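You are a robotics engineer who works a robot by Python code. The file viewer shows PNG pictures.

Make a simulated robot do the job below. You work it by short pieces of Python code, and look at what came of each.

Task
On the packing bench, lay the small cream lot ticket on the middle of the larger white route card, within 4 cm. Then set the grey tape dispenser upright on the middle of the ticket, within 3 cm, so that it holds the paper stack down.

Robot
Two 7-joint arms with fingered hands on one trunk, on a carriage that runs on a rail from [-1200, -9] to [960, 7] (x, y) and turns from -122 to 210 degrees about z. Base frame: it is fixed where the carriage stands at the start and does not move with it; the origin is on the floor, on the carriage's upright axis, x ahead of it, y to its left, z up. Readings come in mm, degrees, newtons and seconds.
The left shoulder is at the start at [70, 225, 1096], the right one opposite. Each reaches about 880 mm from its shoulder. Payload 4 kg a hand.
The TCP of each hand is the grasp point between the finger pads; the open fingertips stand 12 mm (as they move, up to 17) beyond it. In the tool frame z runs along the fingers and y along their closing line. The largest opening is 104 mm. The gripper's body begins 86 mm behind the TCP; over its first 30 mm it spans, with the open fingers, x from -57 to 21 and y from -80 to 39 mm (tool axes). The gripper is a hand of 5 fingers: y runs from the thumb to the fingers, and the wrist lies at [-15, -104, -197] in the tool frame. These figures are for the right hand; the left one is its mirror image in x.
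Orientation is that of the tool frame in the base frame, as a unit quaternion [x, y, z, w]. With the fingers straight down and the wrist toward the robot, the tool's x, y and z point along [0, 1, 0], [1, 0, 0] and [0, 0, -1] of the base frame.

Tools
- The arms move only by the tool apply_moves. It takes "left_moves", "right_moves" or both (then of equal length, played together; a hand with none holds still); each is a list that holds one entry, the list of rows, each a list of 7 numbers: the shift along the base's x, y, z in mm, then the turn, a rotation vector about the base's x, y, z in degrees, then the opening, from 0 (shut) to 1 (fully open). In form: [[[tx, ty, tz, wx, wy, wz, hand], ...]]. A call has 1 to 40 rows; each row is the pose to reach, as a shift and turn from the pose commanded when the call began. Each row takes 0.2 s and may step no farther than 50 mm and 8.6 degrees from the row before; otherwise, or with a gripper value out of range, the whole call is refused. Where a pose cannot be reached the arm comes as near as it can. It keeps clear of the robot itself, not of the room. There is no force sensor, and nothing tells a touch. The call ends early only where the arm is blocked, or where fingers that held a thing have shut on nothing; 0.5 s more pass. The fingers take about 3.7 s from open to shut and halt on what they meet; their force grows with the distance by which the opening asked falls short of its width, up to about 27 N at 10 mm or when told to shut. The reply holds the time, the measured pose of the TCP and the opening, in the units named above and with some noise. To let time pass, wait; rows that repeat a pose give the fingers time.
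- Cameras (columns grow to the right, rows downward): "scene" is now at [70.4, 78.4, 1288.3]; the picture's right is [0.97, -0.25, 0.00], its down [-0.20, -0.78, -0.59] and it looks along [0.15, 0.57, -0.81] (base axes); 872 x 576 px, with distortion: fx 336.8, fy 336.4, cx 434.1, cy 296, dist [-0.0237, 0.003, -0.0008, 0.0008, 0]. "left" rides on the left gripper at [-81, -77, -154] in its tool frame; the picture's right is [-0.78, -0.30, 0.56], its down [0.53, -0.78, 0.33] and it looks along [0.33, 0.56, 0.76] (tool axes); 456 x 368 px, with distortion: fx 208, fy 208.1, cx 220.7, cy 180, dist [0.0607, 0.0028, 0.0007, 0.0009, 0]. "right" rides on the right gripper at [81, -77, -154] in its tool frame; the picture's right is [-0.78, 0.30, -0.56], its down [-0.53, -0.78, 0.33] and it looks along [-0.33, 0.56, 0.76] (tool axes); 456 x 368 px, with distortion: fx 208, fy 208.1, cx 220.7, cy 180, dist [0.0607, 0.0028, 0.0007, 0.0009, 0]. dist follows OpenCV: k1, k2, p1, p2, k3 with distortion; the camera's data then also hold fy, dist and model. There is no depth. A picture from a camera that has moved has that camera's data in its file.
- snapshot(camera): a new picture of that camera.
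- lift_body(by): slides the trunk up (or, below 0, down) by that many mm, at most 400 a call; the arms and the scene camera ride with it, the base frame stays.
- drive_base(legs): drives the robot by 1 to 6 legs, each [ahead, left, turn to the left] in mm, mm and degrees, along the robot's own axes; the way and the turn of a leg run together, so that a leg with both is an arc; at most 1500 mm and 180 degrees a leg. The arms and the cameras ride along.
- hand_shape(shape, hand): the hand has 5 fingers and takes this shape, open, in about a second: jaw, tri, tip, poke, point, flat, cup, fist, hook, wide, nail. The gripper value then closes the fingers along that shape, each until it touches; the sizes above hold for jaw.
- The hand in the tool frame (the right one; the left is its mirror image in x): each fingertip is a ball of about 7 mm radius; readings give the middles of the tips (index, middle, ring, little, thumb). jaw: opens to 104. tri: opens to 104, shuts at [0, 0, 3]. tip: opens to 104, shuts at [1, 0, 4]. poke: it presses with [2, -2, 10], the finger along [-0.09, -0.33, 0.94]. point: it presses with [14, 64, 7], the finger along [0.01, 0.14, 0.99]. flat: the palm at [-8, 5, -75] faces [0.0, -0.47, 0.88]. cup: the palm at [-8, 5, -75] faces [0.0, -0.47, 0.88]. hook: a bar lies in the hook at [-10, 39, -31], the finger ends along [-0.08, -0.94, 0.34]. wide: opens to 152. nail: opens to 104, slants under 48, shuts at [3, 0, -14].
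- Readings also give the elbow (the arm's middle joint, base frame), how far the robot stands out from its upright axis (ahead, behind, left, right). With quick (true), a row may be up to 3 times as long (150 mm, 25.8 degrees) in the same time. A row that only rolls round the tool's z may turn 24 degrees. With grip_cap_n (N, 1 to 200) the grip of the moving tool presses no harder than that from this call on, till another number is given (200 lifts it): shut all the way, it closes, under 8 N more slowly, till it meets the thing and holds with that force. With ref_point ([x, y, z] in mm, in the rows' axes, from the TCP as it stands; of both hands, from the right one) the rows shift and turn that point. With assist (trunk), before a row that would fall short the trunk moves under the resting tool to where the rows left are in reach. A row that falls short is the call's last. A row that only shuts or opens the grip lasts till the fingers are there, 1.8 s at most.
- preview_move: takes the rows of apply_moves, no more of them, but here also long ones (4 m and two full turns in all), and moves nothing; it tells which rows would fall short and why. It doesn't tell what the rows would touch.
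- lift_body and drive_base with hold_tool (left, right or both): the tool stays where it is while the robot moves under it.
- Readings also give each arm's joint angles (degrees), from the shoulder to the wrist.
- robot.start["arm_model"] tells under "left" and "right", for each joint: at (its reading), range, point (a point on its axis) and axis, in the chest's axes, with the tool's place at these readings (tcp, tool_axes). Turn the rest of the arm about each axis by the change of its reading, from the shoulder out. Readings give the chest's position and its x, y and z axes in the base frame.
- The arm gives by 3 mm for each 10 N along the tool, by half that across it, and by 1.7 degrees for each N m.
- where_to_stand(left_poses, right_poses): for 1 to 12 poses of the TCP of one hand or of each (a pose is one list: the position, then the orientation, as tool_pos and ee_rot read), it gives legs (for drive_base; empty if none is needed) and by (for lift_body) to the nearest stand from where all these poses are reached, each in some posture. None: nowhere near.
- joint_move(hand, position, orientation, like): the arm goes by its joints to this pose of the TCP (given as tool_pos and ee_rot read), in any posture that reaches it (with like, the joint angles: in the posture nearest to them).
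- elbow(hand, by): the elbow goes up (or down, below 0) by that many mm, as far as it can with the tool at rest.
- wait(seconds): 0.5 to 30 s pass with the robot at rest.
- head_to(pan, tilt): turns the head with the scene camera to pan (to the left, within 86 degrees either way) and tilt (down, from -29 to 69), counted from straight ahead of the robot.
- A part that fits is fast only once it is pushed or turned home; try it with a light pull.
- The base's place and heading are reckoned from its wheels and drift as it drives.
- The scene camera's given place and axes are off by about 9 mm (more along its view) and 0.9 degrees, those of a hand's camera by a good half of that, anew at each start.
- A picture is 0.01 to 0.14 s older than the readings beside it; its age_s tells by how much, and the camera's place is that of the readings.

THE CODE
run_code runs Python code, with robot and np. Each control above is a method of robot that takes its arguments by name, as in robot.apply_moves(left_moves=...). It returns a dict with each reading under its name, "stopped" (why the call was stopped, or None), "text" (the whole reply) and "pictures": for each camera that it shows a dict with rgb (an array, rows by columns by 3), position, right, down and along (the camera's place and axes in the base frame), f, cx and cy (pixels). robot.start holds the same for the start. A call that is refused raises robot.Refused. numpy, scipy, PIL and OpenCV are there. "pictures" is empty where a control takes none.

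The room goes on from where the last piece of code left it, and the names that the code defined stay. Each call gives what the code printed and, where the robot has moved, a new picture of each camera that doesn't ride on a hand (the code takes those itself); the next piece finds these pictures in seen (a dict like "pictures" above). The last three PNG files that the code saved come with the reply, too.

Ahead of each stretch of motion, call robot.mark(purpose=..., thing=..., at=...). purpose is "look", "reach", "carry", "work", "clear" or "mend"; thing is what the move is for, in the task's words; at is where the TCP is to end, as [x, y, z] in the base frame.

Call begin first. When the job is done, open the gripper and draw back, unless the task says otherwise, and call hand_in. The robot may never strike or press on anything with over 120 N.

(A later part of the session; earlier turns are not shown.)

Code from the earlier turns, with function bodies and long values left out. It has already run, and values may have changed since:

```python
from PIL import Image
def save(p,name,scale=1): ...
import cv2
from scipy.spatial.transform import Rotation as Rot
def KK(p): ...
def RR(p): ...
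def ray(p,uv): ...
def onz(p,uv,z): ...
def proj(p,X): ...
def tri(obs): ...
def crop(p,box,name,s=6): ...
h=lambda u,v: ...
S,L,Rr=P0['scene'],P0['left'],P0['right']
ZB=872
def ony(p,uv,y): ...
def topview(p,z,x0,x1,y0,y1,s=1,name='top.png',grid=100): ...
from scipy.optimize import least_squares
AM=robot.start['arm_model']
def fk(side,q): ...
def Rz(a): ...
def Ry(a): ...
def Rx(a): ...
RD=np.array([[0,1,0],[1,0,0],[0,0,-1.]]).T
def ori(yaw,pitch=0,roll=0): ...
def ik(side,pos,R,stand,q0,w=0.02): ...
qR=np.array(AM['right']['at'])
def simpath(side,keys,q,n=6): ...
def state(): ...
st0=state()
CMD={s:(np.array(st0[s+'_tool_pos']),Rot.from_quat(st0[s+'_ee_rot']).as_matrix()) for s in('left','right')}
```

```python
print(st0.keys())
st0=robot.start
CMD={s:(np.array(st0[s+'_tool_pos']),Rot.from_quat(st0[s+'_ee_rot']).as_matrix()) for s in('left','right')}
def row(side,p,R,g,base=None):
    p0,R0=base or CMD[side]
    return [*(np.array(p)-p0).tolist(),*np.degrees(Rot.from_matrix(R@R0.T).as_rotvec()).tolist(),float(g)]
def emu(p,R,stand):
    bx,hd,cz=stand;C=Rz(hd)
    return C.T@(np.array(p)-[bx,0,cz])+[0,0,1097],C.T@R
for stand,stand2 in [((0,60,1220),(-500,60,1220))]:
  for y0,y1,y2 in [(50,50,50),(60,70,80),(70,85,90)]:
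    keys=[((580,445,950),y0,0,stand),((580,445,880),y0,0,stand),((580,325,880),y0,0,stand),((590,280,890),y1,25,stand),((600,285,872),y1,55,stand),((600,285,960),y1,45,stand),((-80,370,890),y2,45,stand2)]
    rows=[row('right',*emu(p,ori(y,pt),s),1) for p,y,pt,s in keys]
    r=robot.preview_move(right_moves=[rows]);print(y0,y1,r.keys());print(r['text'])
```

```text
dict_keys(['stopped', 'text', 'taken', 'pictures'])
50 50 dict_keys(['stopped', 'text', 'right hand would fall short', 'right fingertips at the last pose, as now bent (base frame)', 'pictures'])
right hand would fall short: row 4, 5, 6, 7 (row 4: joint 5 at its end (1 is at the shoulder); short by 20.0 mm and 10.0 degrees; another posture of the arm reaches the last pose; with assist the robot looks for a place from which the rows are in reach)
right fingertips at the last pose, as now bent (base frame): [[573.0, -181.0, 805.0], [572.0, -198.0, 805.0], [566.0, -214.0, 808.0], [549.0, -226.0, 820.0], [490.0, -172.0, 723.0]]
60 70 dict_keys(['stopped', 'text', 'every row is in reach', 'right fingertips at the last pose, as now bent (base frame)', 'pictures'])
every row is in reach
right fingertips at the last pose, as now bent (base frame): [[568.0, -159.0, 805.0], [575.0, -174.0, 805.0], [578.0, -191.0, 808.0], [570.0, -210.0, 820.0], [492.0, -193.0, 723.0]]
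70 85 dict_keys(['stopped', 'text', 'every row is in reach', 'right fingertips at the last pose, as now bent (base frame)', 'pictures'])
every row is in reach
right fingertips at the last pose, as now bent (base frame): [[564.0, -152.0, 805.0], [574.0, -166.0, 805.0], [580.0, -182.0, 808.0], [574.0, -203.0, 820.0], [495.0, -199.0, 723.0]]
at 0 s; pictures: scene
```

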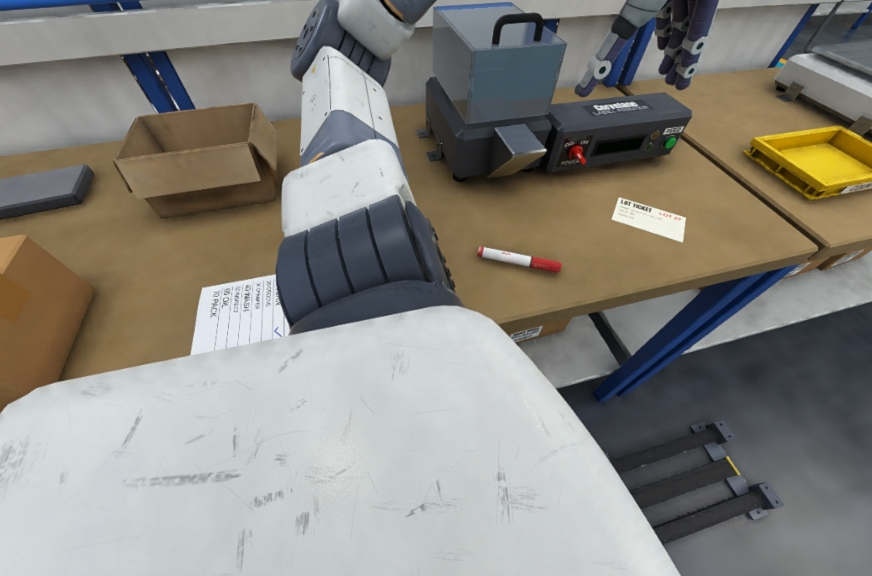

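```python
def show(r,sides=('right',)):
    print('t',r['t'],'stopped',r['stopped'],'base',r['robot x, y, heading'],'chest',r['chest position'])
    for s in sides:
        print(s,r[s+'_tool_pos'],r[s+'_ee_rot'],'w',r[s+'_gripper_width'],'q',r[s+'_joint angles'],'elbow',r[s+'_elbow']);print('  tips',r[s+'_fingertips'])
robot.mark(purpose='reach',thing='lot ticket',at=[615,116,1097])
r=robot.lift_body(by=125,hold_tool='right');show(r)
r=robot.drive_base(legs=[[0,0,55]],hold_tool='right');show(r,('left','right'))
r=robot.head_to(pan=15,tilt=54);show(r);print(r['text'])
LAST=r
```

```text
t 2.5 stopped None base [-0.6, -0.9, 0.2] chest [1.2, 0.2, 1221.4]
right [614.3, 115.8, 1095.5] [0.707, 0.707, 0.0, 0.0] w 103.7 q [102.3, -0.7, -94.4, 73.8, -112.9, 79.8, -102.4] elbow [403.0, -201.8, 1290.3]
  tips [[6.9, 57.1, 2.1], [-10.7, 58.8, 4.2], [-28.1, 59.8, -0.3], [-42.7, 56.6, -19.0], [-0.6, -58.6, 2.4]]
t 10.5 stopped None base [-0.2, -1.8, 54.3] chest [0.9, 0.1, 1221.4]
left [-106.8, 546.4, 1254.5] [0.307, 0.952, -0.001, -0.001] w 103.7 q [18.5, 91.2, 28.7, 119.8, 96.2, -98.3, 30.7] elbow [-411.5, 394.2, 1243.1]
  tips [[-5.3, 58.1, 3.3], [11.6, 58.5, 4.1], [27.4, 60.2, -0.1], [42.6, 56.4, -19.2], [-0.5, -58.8, 2.1]]
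right [615.7, 108.6, 1097.0] [0.71, 0.704, 0.001, -0.002] w 103.7 q [109.7, 82.8, -96.9, 124.9, -118.2, 101.5, -89.3] elbow [532.2, -222.6, 1240.9]
  tips [[6.9, 57.1, 2.1], [-10.7, 58.8, 4.2], [-28.1, 59.8, -0.3], [-42.7, 56.6, -19.0], [-0.6, -58.6, 2.4]]
t 12.2 stopped None base [-0.2, -1.8, 54.3] chest [1.1, 0.1, 1221.4]
right [616.0, 108.6, 1096.8] [0.71, 0.704, 0.0, -0.002] w 103.7 q [109.6, 82.7, -96.9, 124.9, -118.2, 101.5, -89.3] elbow [532.2, -222.6, 1240.9]
  tips [[6.9, 57.1, 2.1], [-10.7, 58.8, 4.2], [-28.1, 59.8, -0.3], [-42.7, 56.6, -19.0], [-0.6, -58.6, 2.4]]
t: 12.2
left_tool_pos: [-106.5, 546.4, 1254.5]
left_ee_rot: [0.307, 0.952, -0.001, -0.001]
left_gripper_width: 103.7
left_shape: jaw
left_fingertips: [[-5.3, 58.1, 3.3], [11.6, 58.5, 4.1], [27.4, 60.2, -0.1], [42.6, 56.4, -19.2], [-0.5, -58.8, 2.1]]
left_joint angles: [18.5, 91.2, 28.7, 119.8, 96.2, -98.3, 30.7]
left_elbow: [-411.5, 394.2, 1243.1]
right_tool_pos: [616.0, 108.6, 1096.8]
right_ee_rot: [0.71, 0.704, 0.0, -0.002]
right_gripper_width: 103.7
right_shape: jaw
right_fingertips: [[6.9, 57.1, 2.1], [-10.7, 58.8, 4.2], [-28.1, 59.8, -0.3], [-42.7, 56.6, -19.0], [-0.6, -58.6, 2.4]]
right_joint angles: [109.6, 82.7, -96.9, 124.9, -118.2, 101.5, -89.3]
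right_elbow: [532.2, -222.6, 1240.9]
trunk travel left (down, up): [-717.0, 223.0]
robot x, y, heading: [-0.2, -1.8, 54.3]
stands out: [798.0, 939.0, 1221.0, 1028.0]
chest position: [1.1, 0.1, 1221.4]
chest axes: [[0.5839, 0.8118, 0.0], [-0.8118, 0.5839, 0.0], [0.0, 0.0, 1.0]]
head pan, tilt: [15.0, 54.0]
at 12 s; pictures: scene
```

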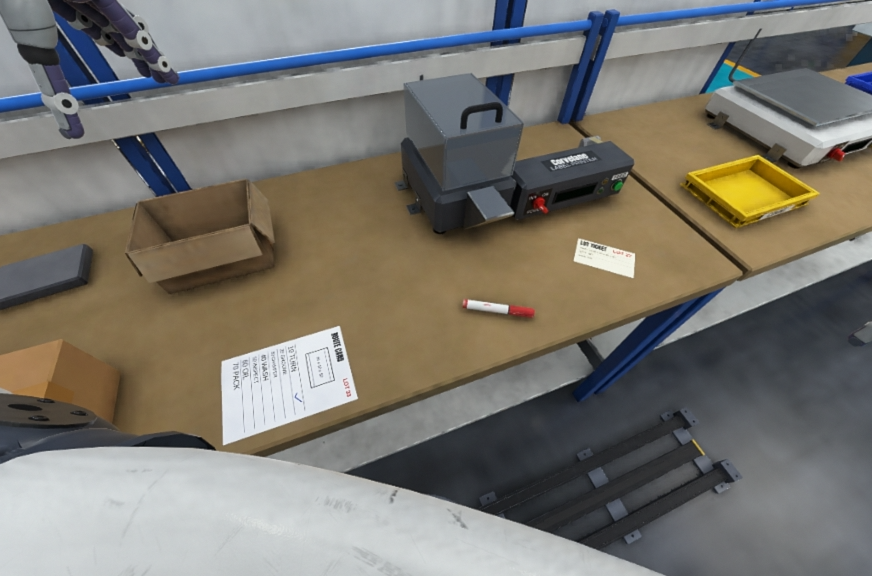

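```python
def snap(c,n=1):
    ps=[robot.snapshot(camera=c)['pictures'][c] for _ in range(n)]
    p=dict(ps[-1])
    if n>1:
        p['rgb']=np.mean([q['rgb'] for q in ps],0).round().astype('u1')
        for k in('position','right','down','along'): p[k]=np.mean([q[k] for q in ps],0)
    return p
P1={c:snap(c,3) for c in('scene','left','right')}
S1=P1['scene'];print({k:v for k,v in S1.items() if k!='rgb'})
crop(S1,(520,100,680,220),'a.png',8);save(P1['left'],'b.png',3);crop(S1,(0,170,300,470),'c.png',4)
```

```text
{'position': array([  57.7,  116.1, 1413.4]), 'right': array([ 0.9, -0.4,  0. ]), 'down': array([-0.3, -0.8, -0.6]), 'along': array([ 0.2,  0.6, -0.8]), 'f': 336.8, 'cx': 434.1, 'cy': 296.0, 'fy': 336.4, 'dist': array([-0.,  0., -0.,  0.,  0.]), 'model': 'radial', 'age_s': 0.031}
at 12 s; pictures: a.png, b.png, c.png
```

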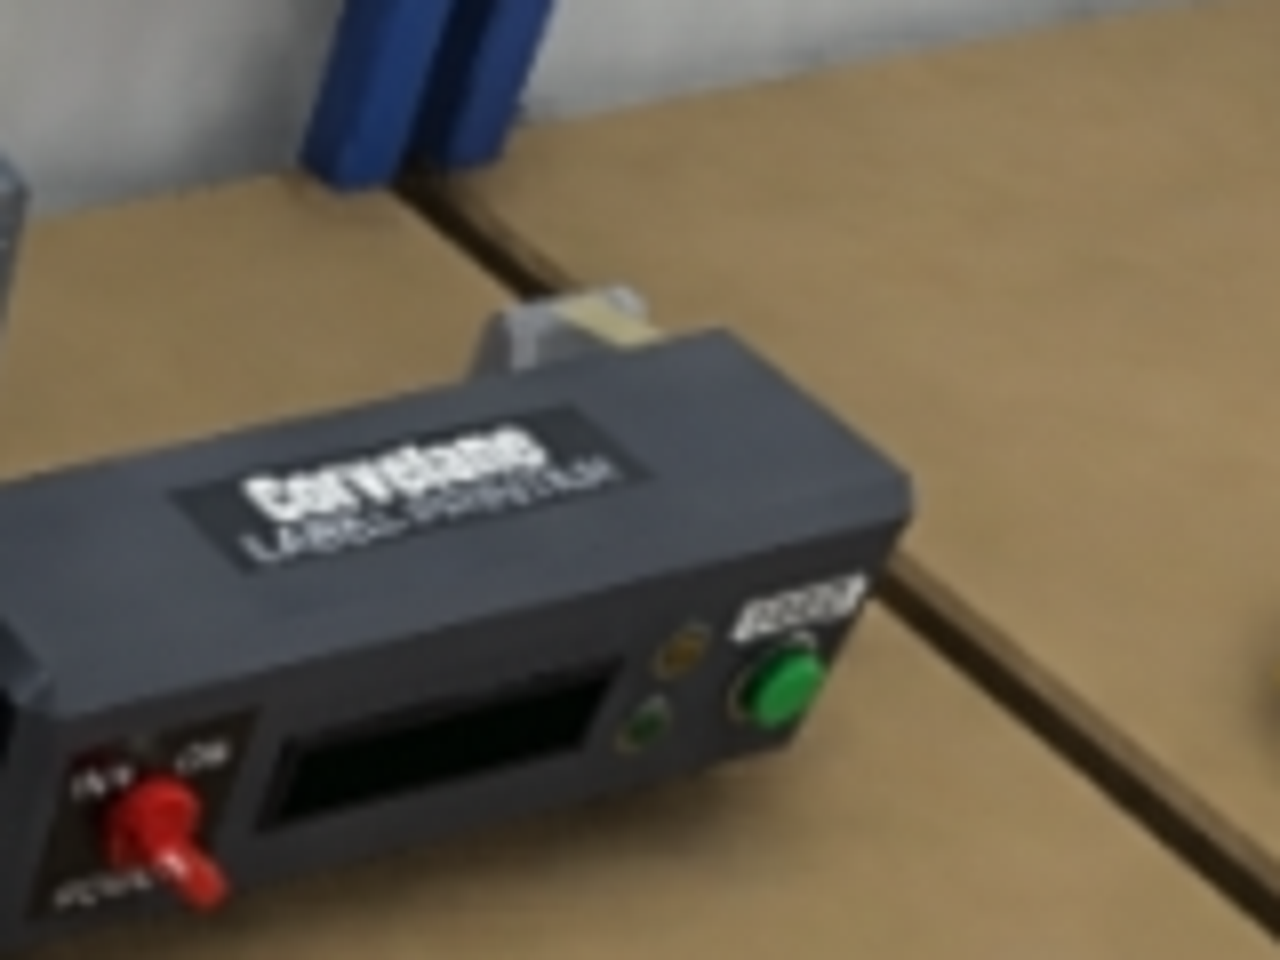

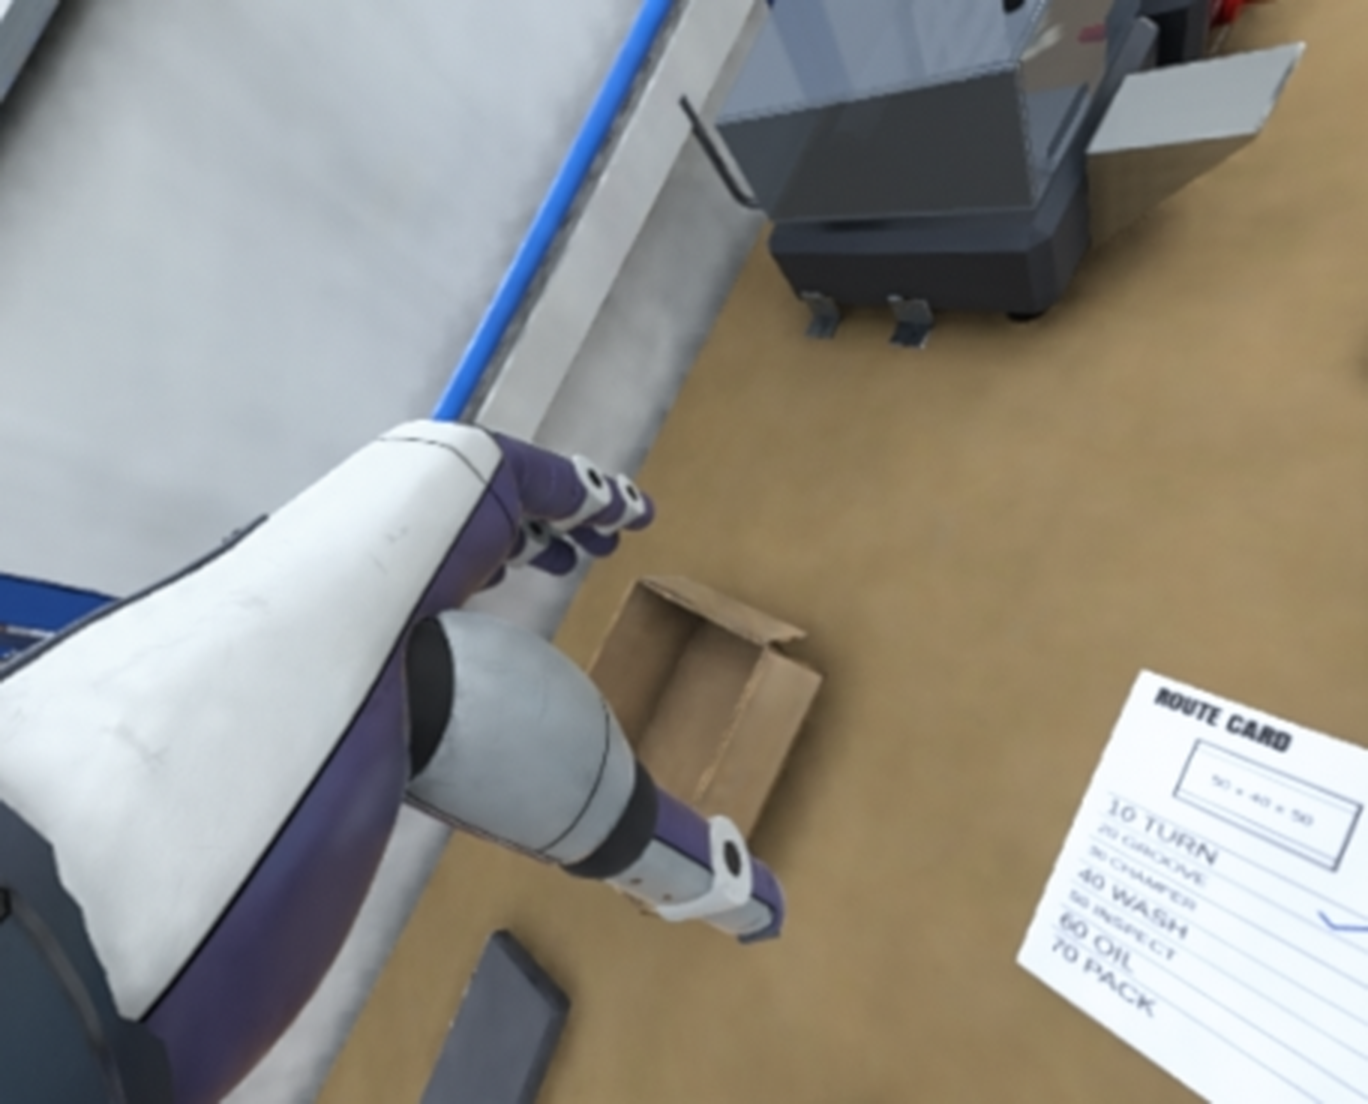

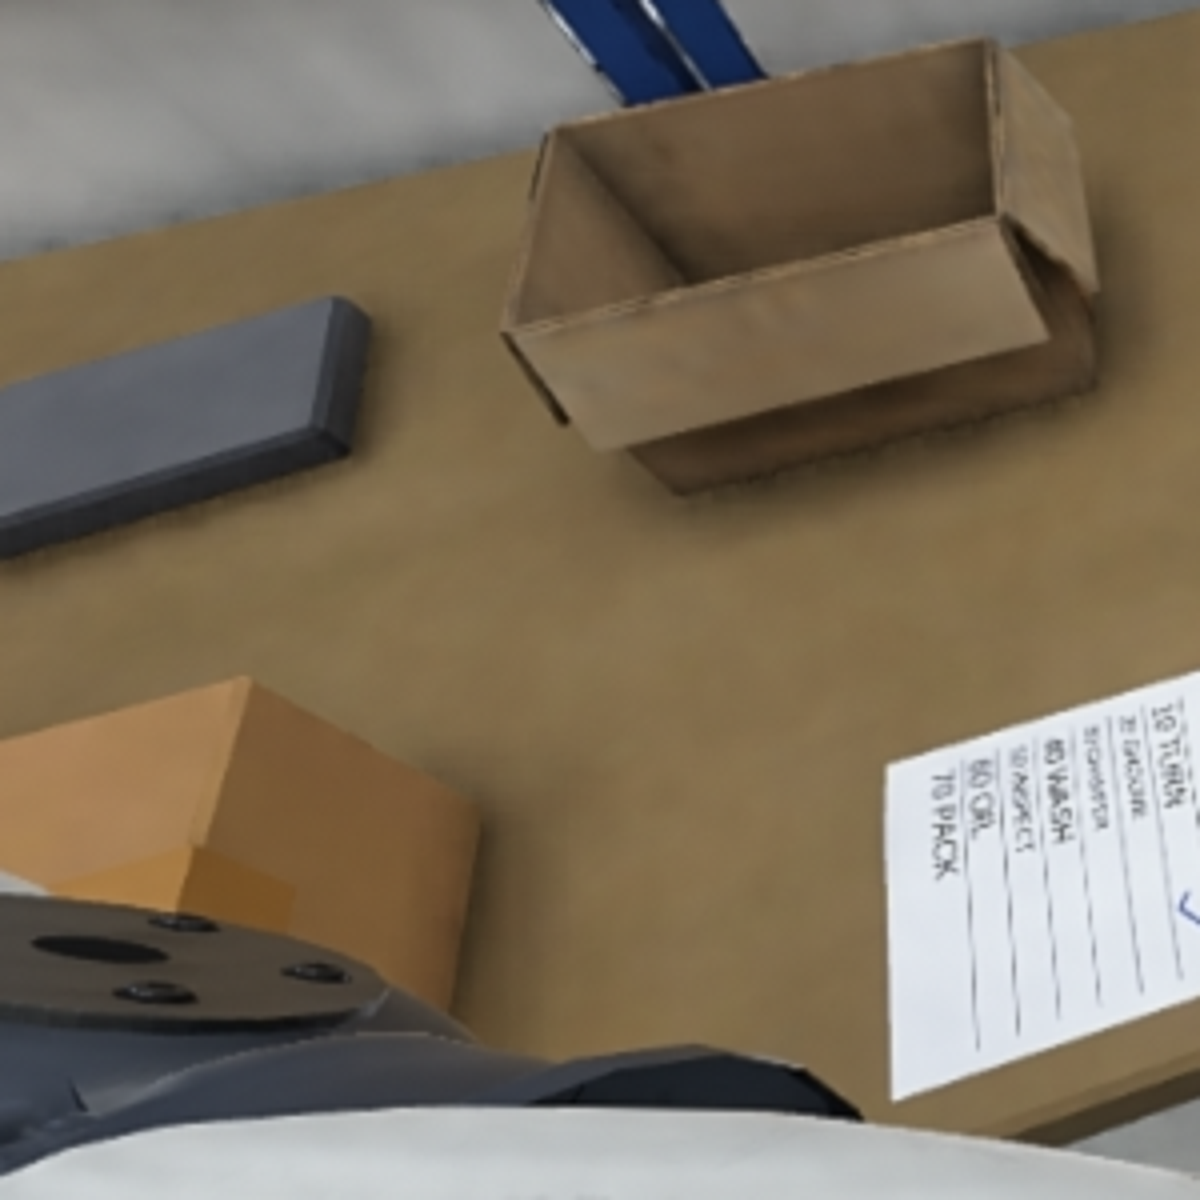

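```python
from scipy.ndimage import map_coordinates
def und(p,uv): return cv2.undistortPoints(np.array(uv,float).reshape(-1,1,2),KK(p),np.array(p['dist']))[:,0]
def dis(p,n): 
    n=np.atleast_2d(n);return cv2.projectPoints(np.c_[n,np.ones(len(n))],np.zeros(3),np.zeros(3),KK(p),np.array(p['dist']))[0][:,0]
def fitline(p,a,b,w=3,ch=2):
    im=p['rgb'][...,ch].astype(float);na,nb=und(p,[a,b]);a=np.array(a,float);b=np.array(b,float)
    d=(b-a)/np.linalg.norm(b-a);n=np.array([-d[1],d[0]]);pts=[]
    for c in dis(p,[na+(nb-na)*s for s in np.linspace(.12,.88,30)]):
        if not(w+1<c[0]<im.shape[1]-w-2 and w+1<c[1]<im.shape[0]-w-2): continue
        ts=np.linspace(-w,w,8*w+1);v=map_coordinates(im,[c[1]+ts*n[1],c[0]+ts*n[0]],order=1)
        g=np.diff(v);g=np.clip(g*np.sign(g.sum()),0,None)**2
        if g.sum()>0: pts.append(c+n*((ts[1:]+ts[:-1])/2*g).sum()/g.sum())
    if len(pts)<4: return None
    q=und(p,pts).astype('f4');vx,vy,x,y=cv2.fitLine(q*300,cv2.DIST_L1,0,.001,.001).ravel()
    return np.cross([x/300,y/300,1],[x/300+vx,y/300+vy,1])
def quad(p,cs,it=2):
    cs=np.array(cs,float)
    for _ in range(it):
        ls=[fitline(p,cs[i],cs[(i+1)%4]) for i in range(4)]
        for i in range(4):
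            if ls[i-1] is not None and ls[i] is not None:
                x=np.cross(ls[i-1],ls[i]);cs[i]=dis(p,x[:2]/x[2])[0]
    return cs
OBS=[] # (cam, picture, stand id, name, uv)
def addq(cam,p,sid,pre,cs,use=(0,1,2,3)):
    q=quad(p,cs);print(cam,pre,q.tolist().__repr__()[:0],q.ravel())
    for i in use: OBS.append((cam,p,sid,pre+str(i+1),q[i]))
addq('scene',S,0,'t',[h(1238,394),h(1372,433),h(1367,484),h(1223,438)])
addq('left',L,0,'t',[h(448,394),h(475,304),h(527,306),h(499,405)])
addq('scene',S1,1,'t',[(578,238),(635,253),(634,278),(574,260)])
addq('scene',S1,1,'c',[(221,361),(339,325),(358,398),(223,445)])
L1=P1['left'];cw=[onz(S1,o[4],ZB) for o in OBS[-4:]];print(np.array(cw));cl=proj(L1,cw);print(cl)
cl+=np.array([380.5,223])-cl[1];cl[0]=(338.5,320)
addq('left',L1,1,'c',cl,use=(0,1))
OBS.append(('scene',S,0,'c1',np.array([201.3,287.2])))
for cam,p,sid,uv in [('scene',S,0,h(1636,493)),('left',L,0,h(503,164)),('right',Rr,0,h(240,192)),('scene',S1,1,(742.5,273))]: OBS.append((cam,p,sid,'b1',np.array(uv)))
save(P1['right'],'a.png',3);crop(S1,(700,240,790,310),'b.png',10);_=topview(S1,ZB,-500,1000,200,1100,1,'c.png')
```

```text
scene t  [618.3 196.4 685.3 217.1 682.6 242.2 611.  219. ]
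left t  [222.9 196.7 237.3 151.7 263.4 152.7 249.  202.3]
scene t  [577.9 237.6 634.8 253.3 633.2 277.8 573.  260.7]
scene c  [220.4 361.  339.2 325.1 357.5 398.4 222.7 445. ]
[[-205.5  484.4  872. ]
 [   6.5  483.8  872. ]
 [   6.4  334.7  872. ]
 [-203.4  335.3  872. ]]
[[325.8 314.6]
 [369.4 219.3]
 [491.5 264.8]
 [438.  397.2]]
left c  [337.9 320.2 380.  222.3 502.6 268.5 449.1 400.9]
at 12 s; pictures: a.png, b.png, c.png
```

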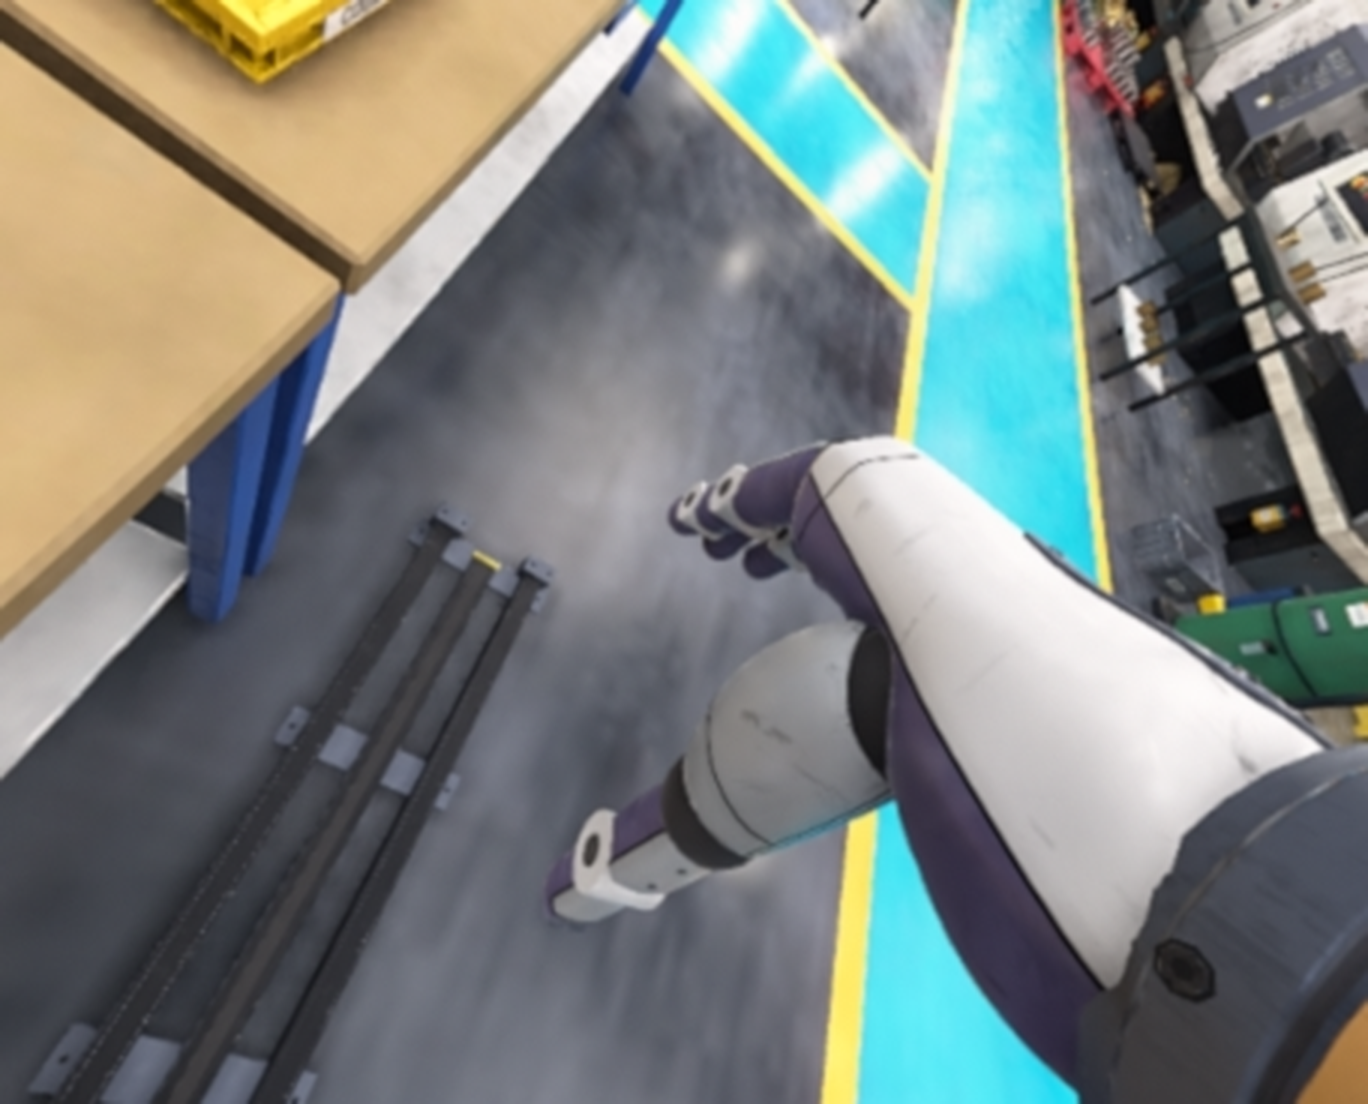

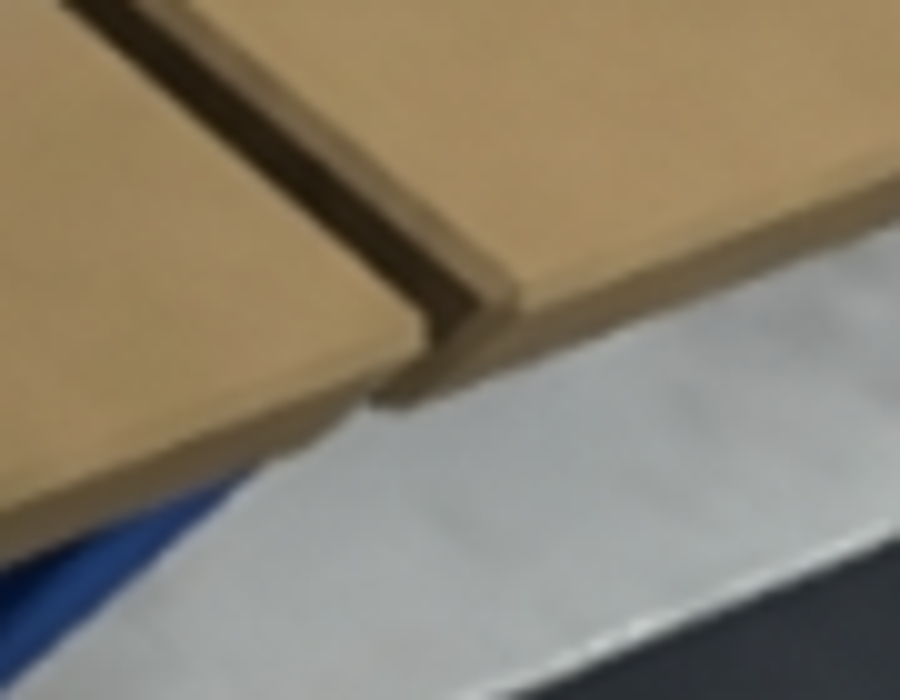

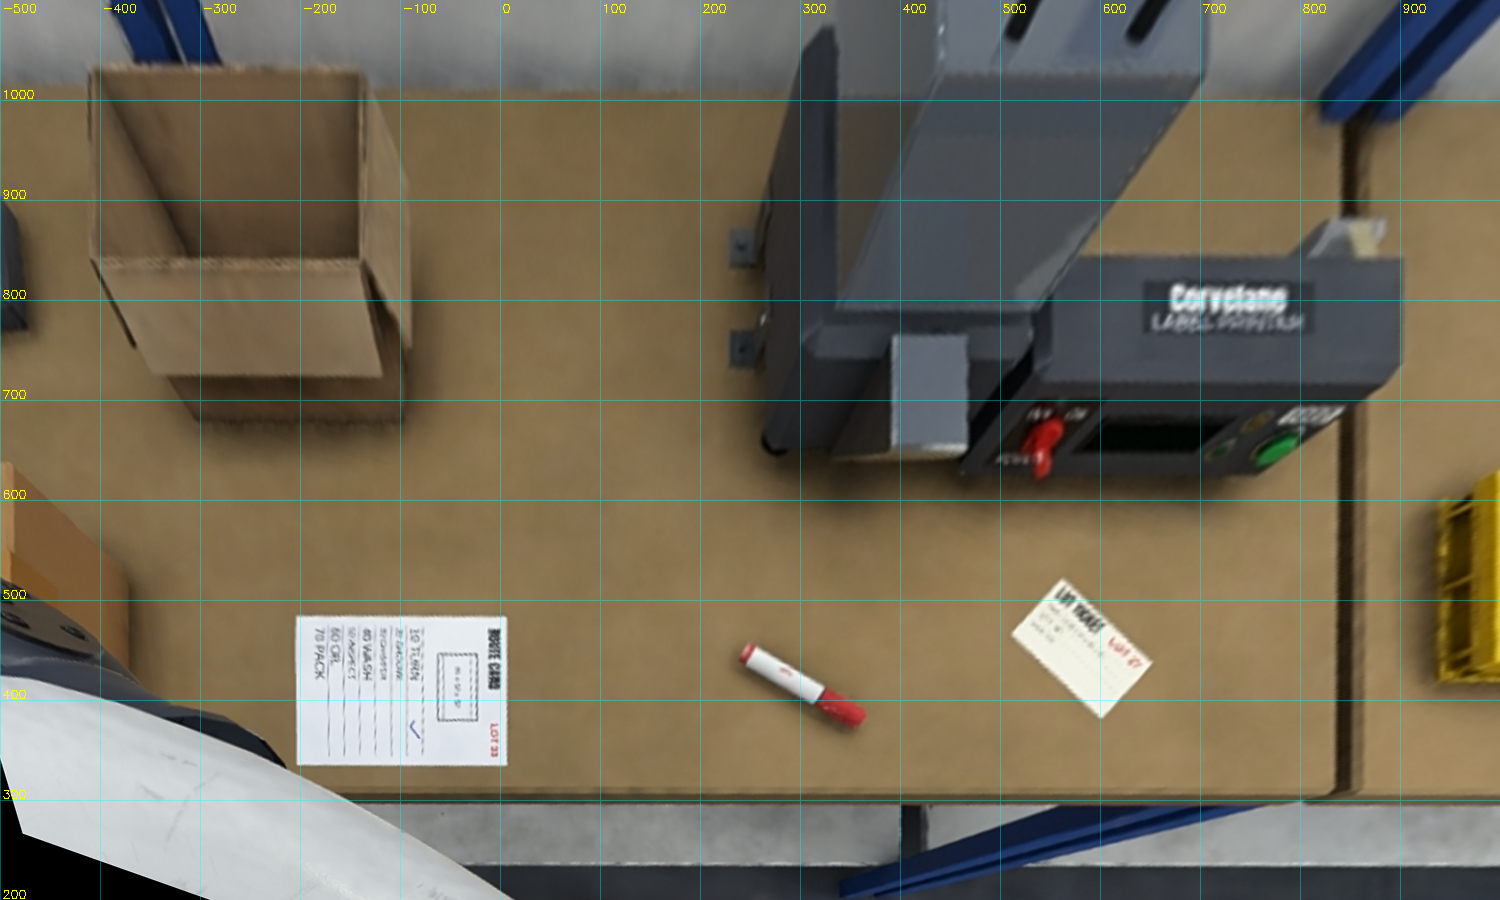

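```python
from scipy.interpolate import PchipInterpolator, CubicSpline
GRIP={'left':1.,'right':1.}
def pose(r,s='right'): return np.array(r[s+'_tool_pos'],float),Rot.from_quat(r[s+'_ee_rot']).as_matrix()
def resync(r):
    for s in('left','right'): CMD[s]=pose(r,s)
def plan(side,keys,v=40,w=7,n=None):
    p0,R0=CMD[side]
    K=np.array([[0,0,0,0,0,0,GRIP[side]]]+[row(side,*k) for k in keys])
    d=np.maximum(np.maximum(np.linalg.norm(np.diff(K[:,:3],axis=0),axis=1)/v,np.linalg.norm(np.diff(K[:,3:6],axis=0),axis=1)/w),1e-3)
    s=np.r_[0,np.cumsum(d)];f=PchipInterpolator(s/s[-1],K)
    N=n or max(2,int(np.ceil(s[-1]))+2)
    sp=np.minimum(np.minimum(np.arange(N)+.7,N-np.arange(N)-.3)/2.2,1);u=np.cumsum(sp)/sp.sum()
    rows=f(u);rows[:,6]=np.clip(rows[:,6],0,1);return rows.tolist()
def play(side,rows,**kw):
    global LAST
    r=robot.apply_moves(**{side+'_moves':[rows]},**kw);LAST=r
    p0,R0=CMD[side];e=np.array(rows[-1])
    CMD[side]=(p0+e[:3],Rot.from_rotvec(np.radians(e[3:6])).as_matrix()@R0);GRIP[side]=e[6]
    p,R=pose(r,side);show(r,(side,))
    print('  off cmd',p-CMD[side][0],np.degrees(Rot.from_matrix(R@CMD[side][1].T).as_rotvec()),'rows',len(rows))
    ex=[k for k in r if k not in robot.start];
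    for k in ex: print('  !',k,r[k])
    return r
def go(side,keys,v=40,w=7,n=None,**kw): return play(side,plan(side,keys,v,w,n),**kw)
def pv(side,keys):
    r=robot.preview_move(**{side+'_moves':[[row(side,*k) for k in keys]]});print(r['text']);return 'every row is in reach' in r
resync(LAST)
keys=[((560,385,1020),ori(62,0),.8)]
if pv('right',keys+[((570,412,885),ori(70,-6),.6),((570,290,885),ori(70,-6),.6),((590,265,890),ori(78,30),.6),((600,285,875),ori(78,70),.6)]) or True:
    robot.mark(purpose='reach',thing='lot ticket',at=[570,412,885])
    r=go('right',keys)
    R2=snap('right',3);S2=snap('scene',3);save(R2,'a.png',3)
```

```text
every row is in reach
right fingertips at the last pose, as now bent (base frame): [[598.0, 308.0, 928.0], [615.0, 306.0, 928.0], [631.0, 299.0, 930.0], [642.0, 278.0, 934.0], [596.0, 267.0, 818.0]]
t 14.8 stopped None base [-0.2, -1.8, 54.3] chest [1.1, -0.0, 1221.6]
right [559.2, 384.9, 1018.8] [0.242, 0.97, 0.0, 0.003] w 87.6 q [95.8, 50.1, -98.9, 96.7, -113.4, 57.7, -132.7] elbow [563.0, -32.2, 1242.1]
  tips [[5.4, 48.2, 5.3], [-10.9, 47.0, 4.2], [-27.5, 49.9, -0.4], [-41.6, 47.0, -14.0], [0.6, -49.8, 3.0]]
  off cmd [-0.8 -0.1 -1.2] [-0.1 -0.3 -0. ] rows 11
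  ! right joints allow a turn about the tool's z of [160.0, -20.0]
at 15 s; pictures: scene, a.png
```

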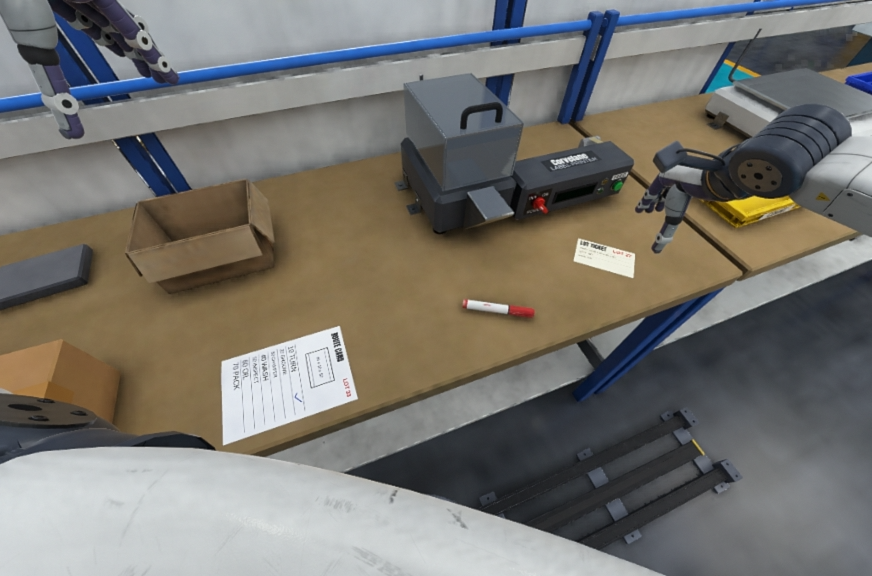

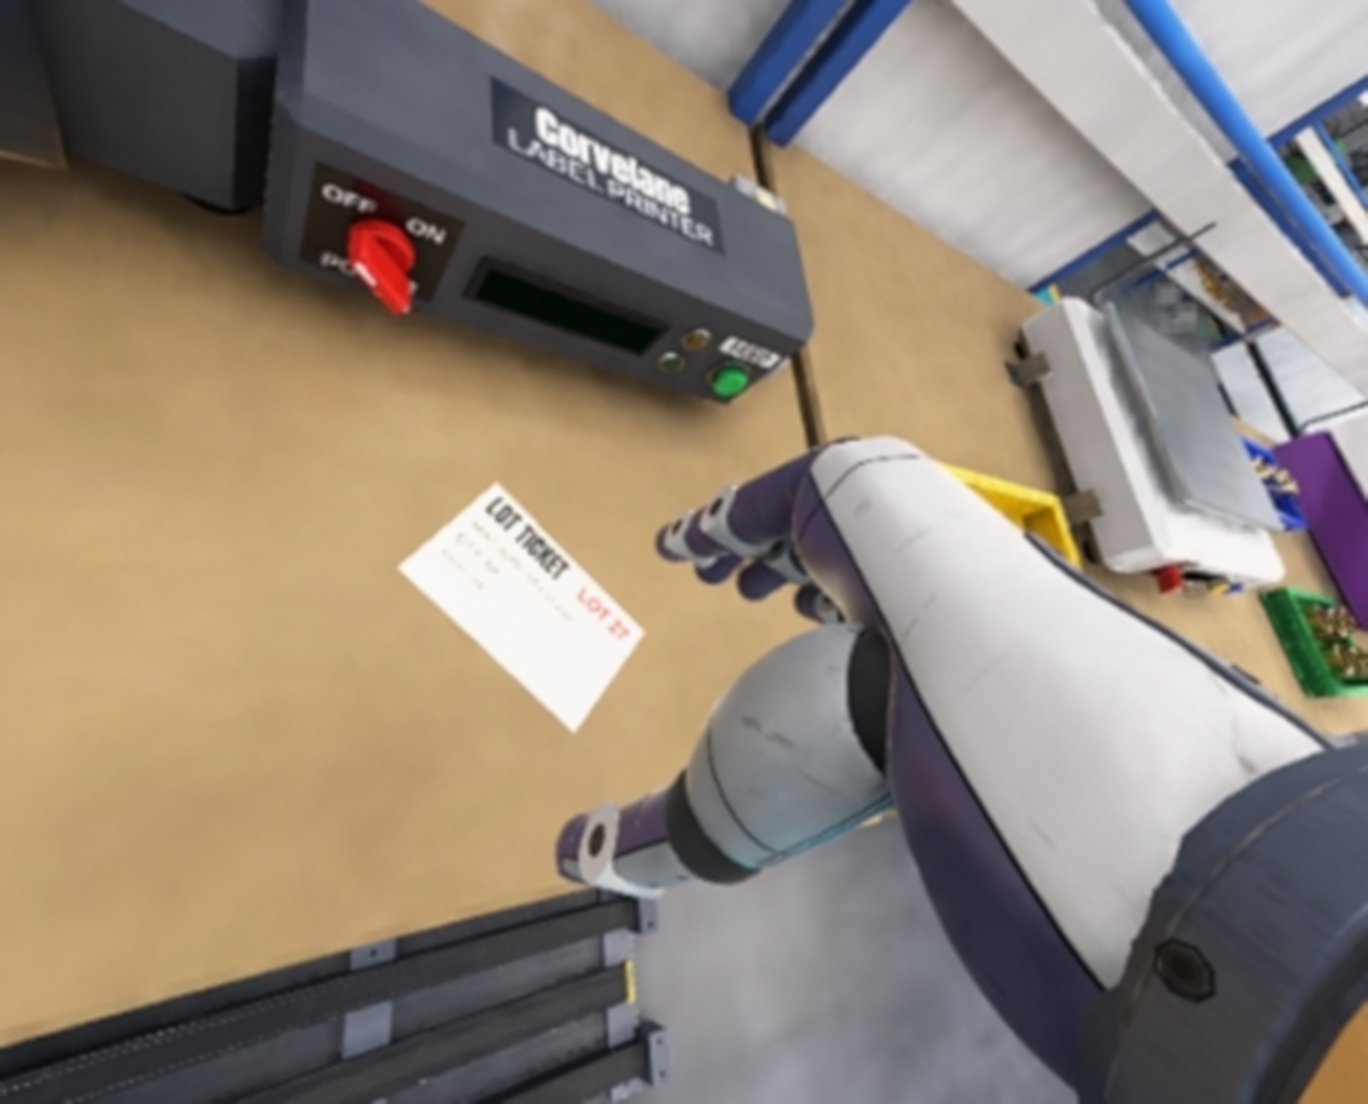

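```python
t3=lambda u,v:((u+.5)/3-.5,(v+.5)/3-.5)
addq('right',R2,1,'t',[t3(497,482),t3(646,632),t3(574,733),t3(397,568)])
def tipsW(r,s='right'):
    p,R=pose(r,s);return np.array(r[s+'_fingertips'])@R.T+p
def overlay(p,pts,box,s=8,rad=7):
    im=np.array(Image.fromarray(p['rgb']).crop(box).resize(((box[2]-box[0])*s,(box[3]-box[1])*s),Image.BICUBIC))
    for X,uv in zip(pts,proj(p,pts)):
        z=(X-p['position'])@p['along'];c=(int((uv[0]+.5-box[0])*s),int((uv[1]+.5-box[1])*s))
        cv2.circle(im,c,max(1,int(rad*p['f']/z*s)),(0,255,0),1);cv2.circle(im,c,2,(255,0,0),-1)
    return im
r2=LAST
Image.fromarray(overlay(R2,tipsW(r2),(170,150,300,310),7)).save('a.png')
Image.fromarray(overlay(S2,tipsW(r2),(620,170,700,260),10)).save('b.png')
Image.fromarray(overlay(S,tipsW(robot.start,'left'),(560,30,720,110),8)).save('c.png')
print(proj(R2,tipsW(r2)),proj(S2,tipsW(r2)),proj(S,tipsW(robot.start,'left')),proj(L,tipsW(robot.start,'left')))
```

```text
right t  [165.1 160.1 214.5 210.3 190.9 244.1 131.9 188.8]
[[225.6 175.9]
 [237.7 184.7]
 [252.5 189.3]
 [270.6 194.7]
 [196.4 275.3]] [[641.3 212.6]
 [651.1 213.3]
 [661.5 211. ]
 [674.3 206.7]
 [659.  251.2]] [[681.9  90.2]
 [671.9  84.6]
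 [666.2  74.9]
 [663.8  51.5]
 [586.8  97.8]] [[210.2 168.7]
 [198.9 177.1]
 [185.6 182.3]
 [163.5 186.9]
 [246.1 288.4]]
at 15 s; pictures: a.png, b.png, c.png
```

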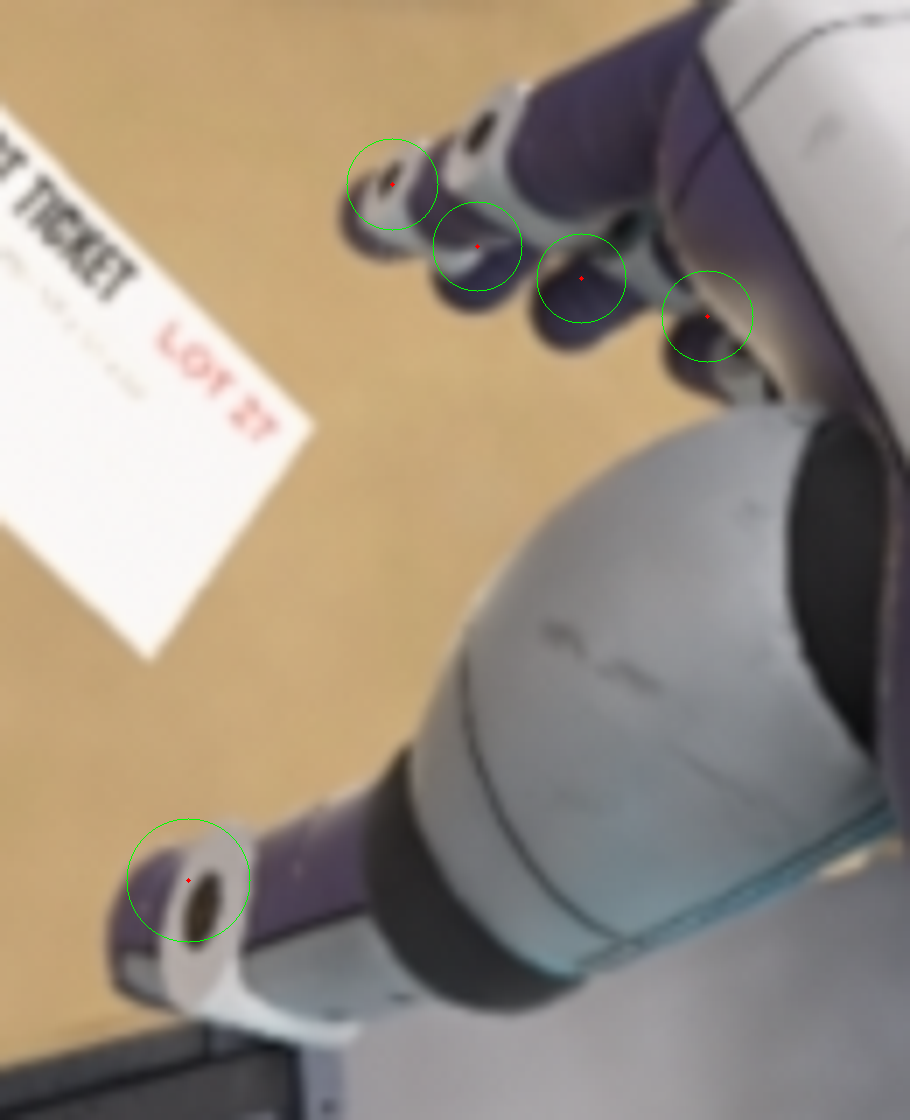

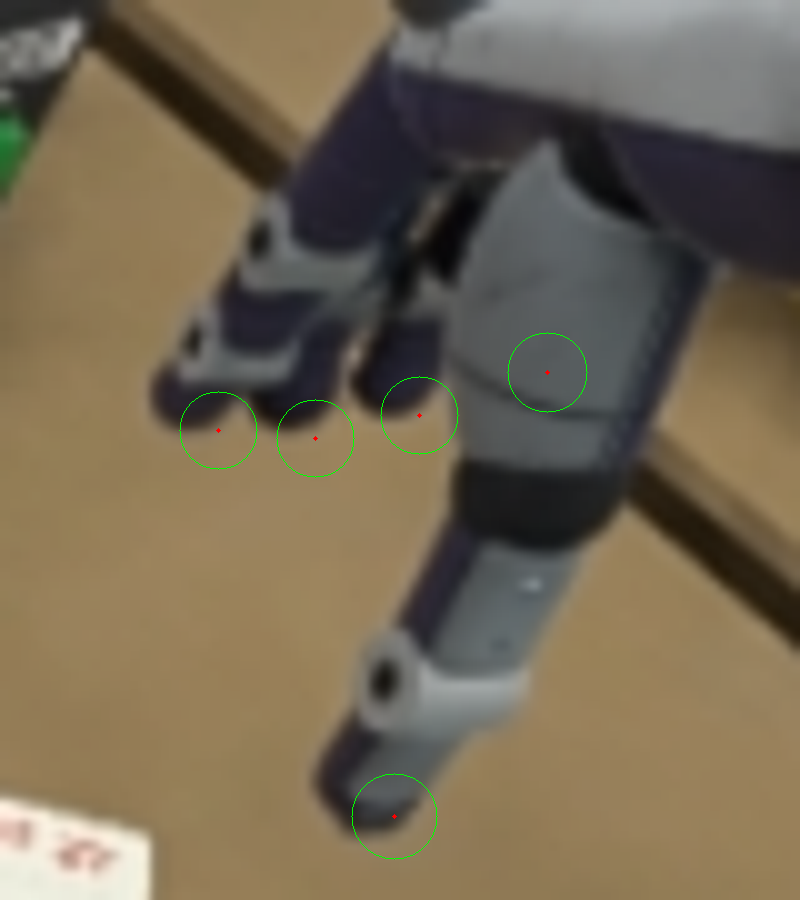

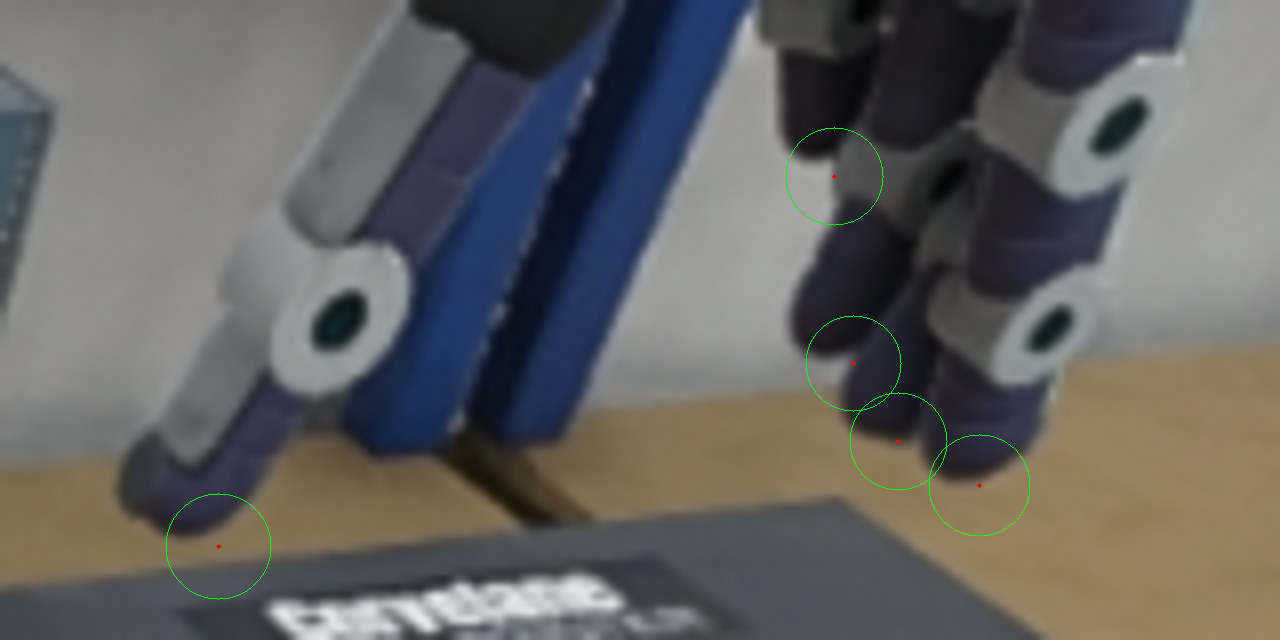

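```python
KN=[]
def addk(cam,p,X,d): KN.append((cam,p,X,proj(p,X)[0]+np.array(d)))
T=tipsW(r2)
for i,d in [(0,(-.9,4.4)),(1,(-.4,3.3)),(2,(-1.2,4.2))]: addk('right',R2,T[i],d)
for i,d in [(0,(-2.9,-3.8)),(1,(-2.6,-4.5)),(2,(-2.9,-3.6)),(4,(-3.0,-3.2))]: addk('scene',S2,T[i],d)
T=tipsW(robot.start,'left')
for i,d in [(0,(-1.2,-6.8)),(1,(-1,-6.3)),(2,(-1.9,-6.7)),(3,(-1.2,-8)),(4,(-4.5,-8))]: addk('scene',S,T[i],d)
for i,uv in [(0,t3(636,509)),(1,t3(598,538)),(2,t3(557,555))]: KN.append(('left',L,T[i],np.array(uv)))
CI={'scene':0,'left':1,'right':2}
def corr(cam,p,x=None,e=None):
    x=CAL if x is None else x;c=x[6*CI[cam]:6*CI[cam]+6]
    if e is not None: c=c+e
    R=RR(p);q=dict(p);q['position']=np.array(p['position'])+R@c[:3]
    R=R@Rot.from_rotvec(np.radians(c[3:])).as_matrix();q['right'],q['down'],q['along']=R.T;return q
def BA(zprior=None):
    global CAL,PT,ZB
    names=sorted({o[3] for o in OBS});x0=[]
    for n in names:
        o=[o for o in OBS if o[3]==n][0];x0+=list(onz(o[1],o[4],872)[:2])
    pids=list({id(o[1]) for o in OBS}|{id(o[1]) for o in KN});a=22+len(x0)
    x0=np.r_[np.zeros(18),872,0,0,0,x0,np.zeros(6*len(pids))]
    def f(x):
        res=[];E=x[a:].reshape(-1,6);C={}
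        for o in OBS+KN:
            if id(o[1]) not in C: C[id(o[1])]=corr(o[0],o[1],x,E[pids.index(id(o[1]))])
        for cam,p,sid,n,uv in OBS:
            i=names.index(n);X=np.r_[x[22+2*i:24+2*i],x[18]-(2 if n[0]=='b' else 0)]
            if sid==0: X=Rz(x[21])@X+[x[19],x[20],0]
            res+=list((proj(C[id(p)],X)[0]-uv)/(1.5 if n[0]=='b' else .5))
        for cam,p,X,uv in KN: res+=list((proj(C[id(p)],X)[0]-uv)/1.0)
        return np.r_[res,x[:18]/np.array([5,5,8,.55,.55,.55]+[3,3,4,.3,.3,.3]*2),x[19:22]/[1.5,1.5,.3],(E/[.3,.3,.3,.05,.05,.05]).ravel(),[] if zprior is None else [(x[18]-zprior)/.5]]
    s=least_squares(f,x0);x=s.x;sd=np.sqrt(np.diag(np.linalg.inv(s.jac.T@s.jac)))
    CAL=x[:18];ZB=x[18];PT={n:x[22+2*i:24+2*i] for i,n in enumerate(names)}
    print('cost',s.cost,len(OBS)*2+len(KN)*2,'ZB',ZB,'+-',sd[18],'stand0',x[19:22]);print(CAL.reshape(3,6));print(PT)
    for k in 'tc': print([round(float(np.linalg.norm(PT[k+str(i+1)]-PT[k+str((i+1)%4+1)])),1) for i in range(4)],np.mean([PT[k+str(i+1)] for i in range(4)],0))
BA()
for uv in [(0,1045),(280,966),(560,889)]: print('edge',onz(corr('right',R2),t3(*uv),ZB))
for uv in [(0,612),(170,452),(325,303)]: print('edge',onz(corr('right',P1['right']),t3(*uv),ZB-4))
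```

```text
cost 11.905192055844486 84 ZB 862.7034096254673 +- 1.7952268708922132 stand0 [ 0.3  0.4 -0. ]
[[ 6.6  4.8  3.5 -0.4  0.2 -0.6]
 [-0.9 -0.6  5.6  0.4 -0.   0. ]
 [ 0.8 -3.5 -2.1  0.1 -0.  -0.3]]
{'b1': array([851.2, 308.3]), 'c1': array([-198.7,  471.8]), 'c2': array([ 12.2, 473.5]), 'c3': array([ 13.1, 325.2]), 'c4': array([-196.6,  323.9]), 't1': array([569.2, 518. ]), 't2': array([661.5, 433.3]), 't3': array([610.8, 377.1]), 't4': array([518. , 461.4])}
[125.3, 75.7, 125.4, 76.3] [589.9 447.4]
[210.9, 148.3, 209.7, 147.9] [-92.5 398.6]
edge [418.9 303.5 862.7]
edge [487.  304.1 862.7]
edge [599.7 307.  862.7]
edge [593.  305.  858.7]
edge [693.1 307.1 858.7]
edge [833.6 308.2 858.7]
at 15 s; pictures: none, as the robot has not moved
```

```python
Rdrag=ori(70,-5)
tip=np.array([590,445,ZB+7+12]);p=tip-Rdrag@np.array([-3,38,6.])
print(p)
r3=go('right',[(p,Rdrag,.6)],v=30)
R3=snap('right',3);S3=snap('scene',3);save(R3,'a.png',3);print(tipsW(r3))
```

```text
[574.4 410.9 891. ]
t 16.6 stopped None base [-0.2, -1.8, 54.3] chest [1.2, 0.2, 1221.2]
right [574.7, 411.4, 889.5] [0.174, 0.984, -0.043, -0.007] w 61.3 q [84.0, 41.5, -102.5, 78.7, -108.0, 44.3, -148.8] elbow [549.0, 16.0, 1187.4]
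  tips [[5.8, 37.8, 4.5], [-10.6, 37.9, 4.1], [-26.3, 38.9, 0.1], [-42.9, 41.5, -12.5], [0.5, -38.0, 3.5]]
  off cmd [ 0.3  0.5 -1.5] [-0.  -0.1 -0.1] rows 7
  ! right joints allow a turn about the tool's z of [120.0, -10.0]
[[582.  448.4 881.7]
 [597.5 442.9 882.1]
 [612.7 438.8 886. ]
 [629.5 436.6 898.4]
 [561.1 375.7 889.3]]
at 17 s; pictures: scene, a.png
```

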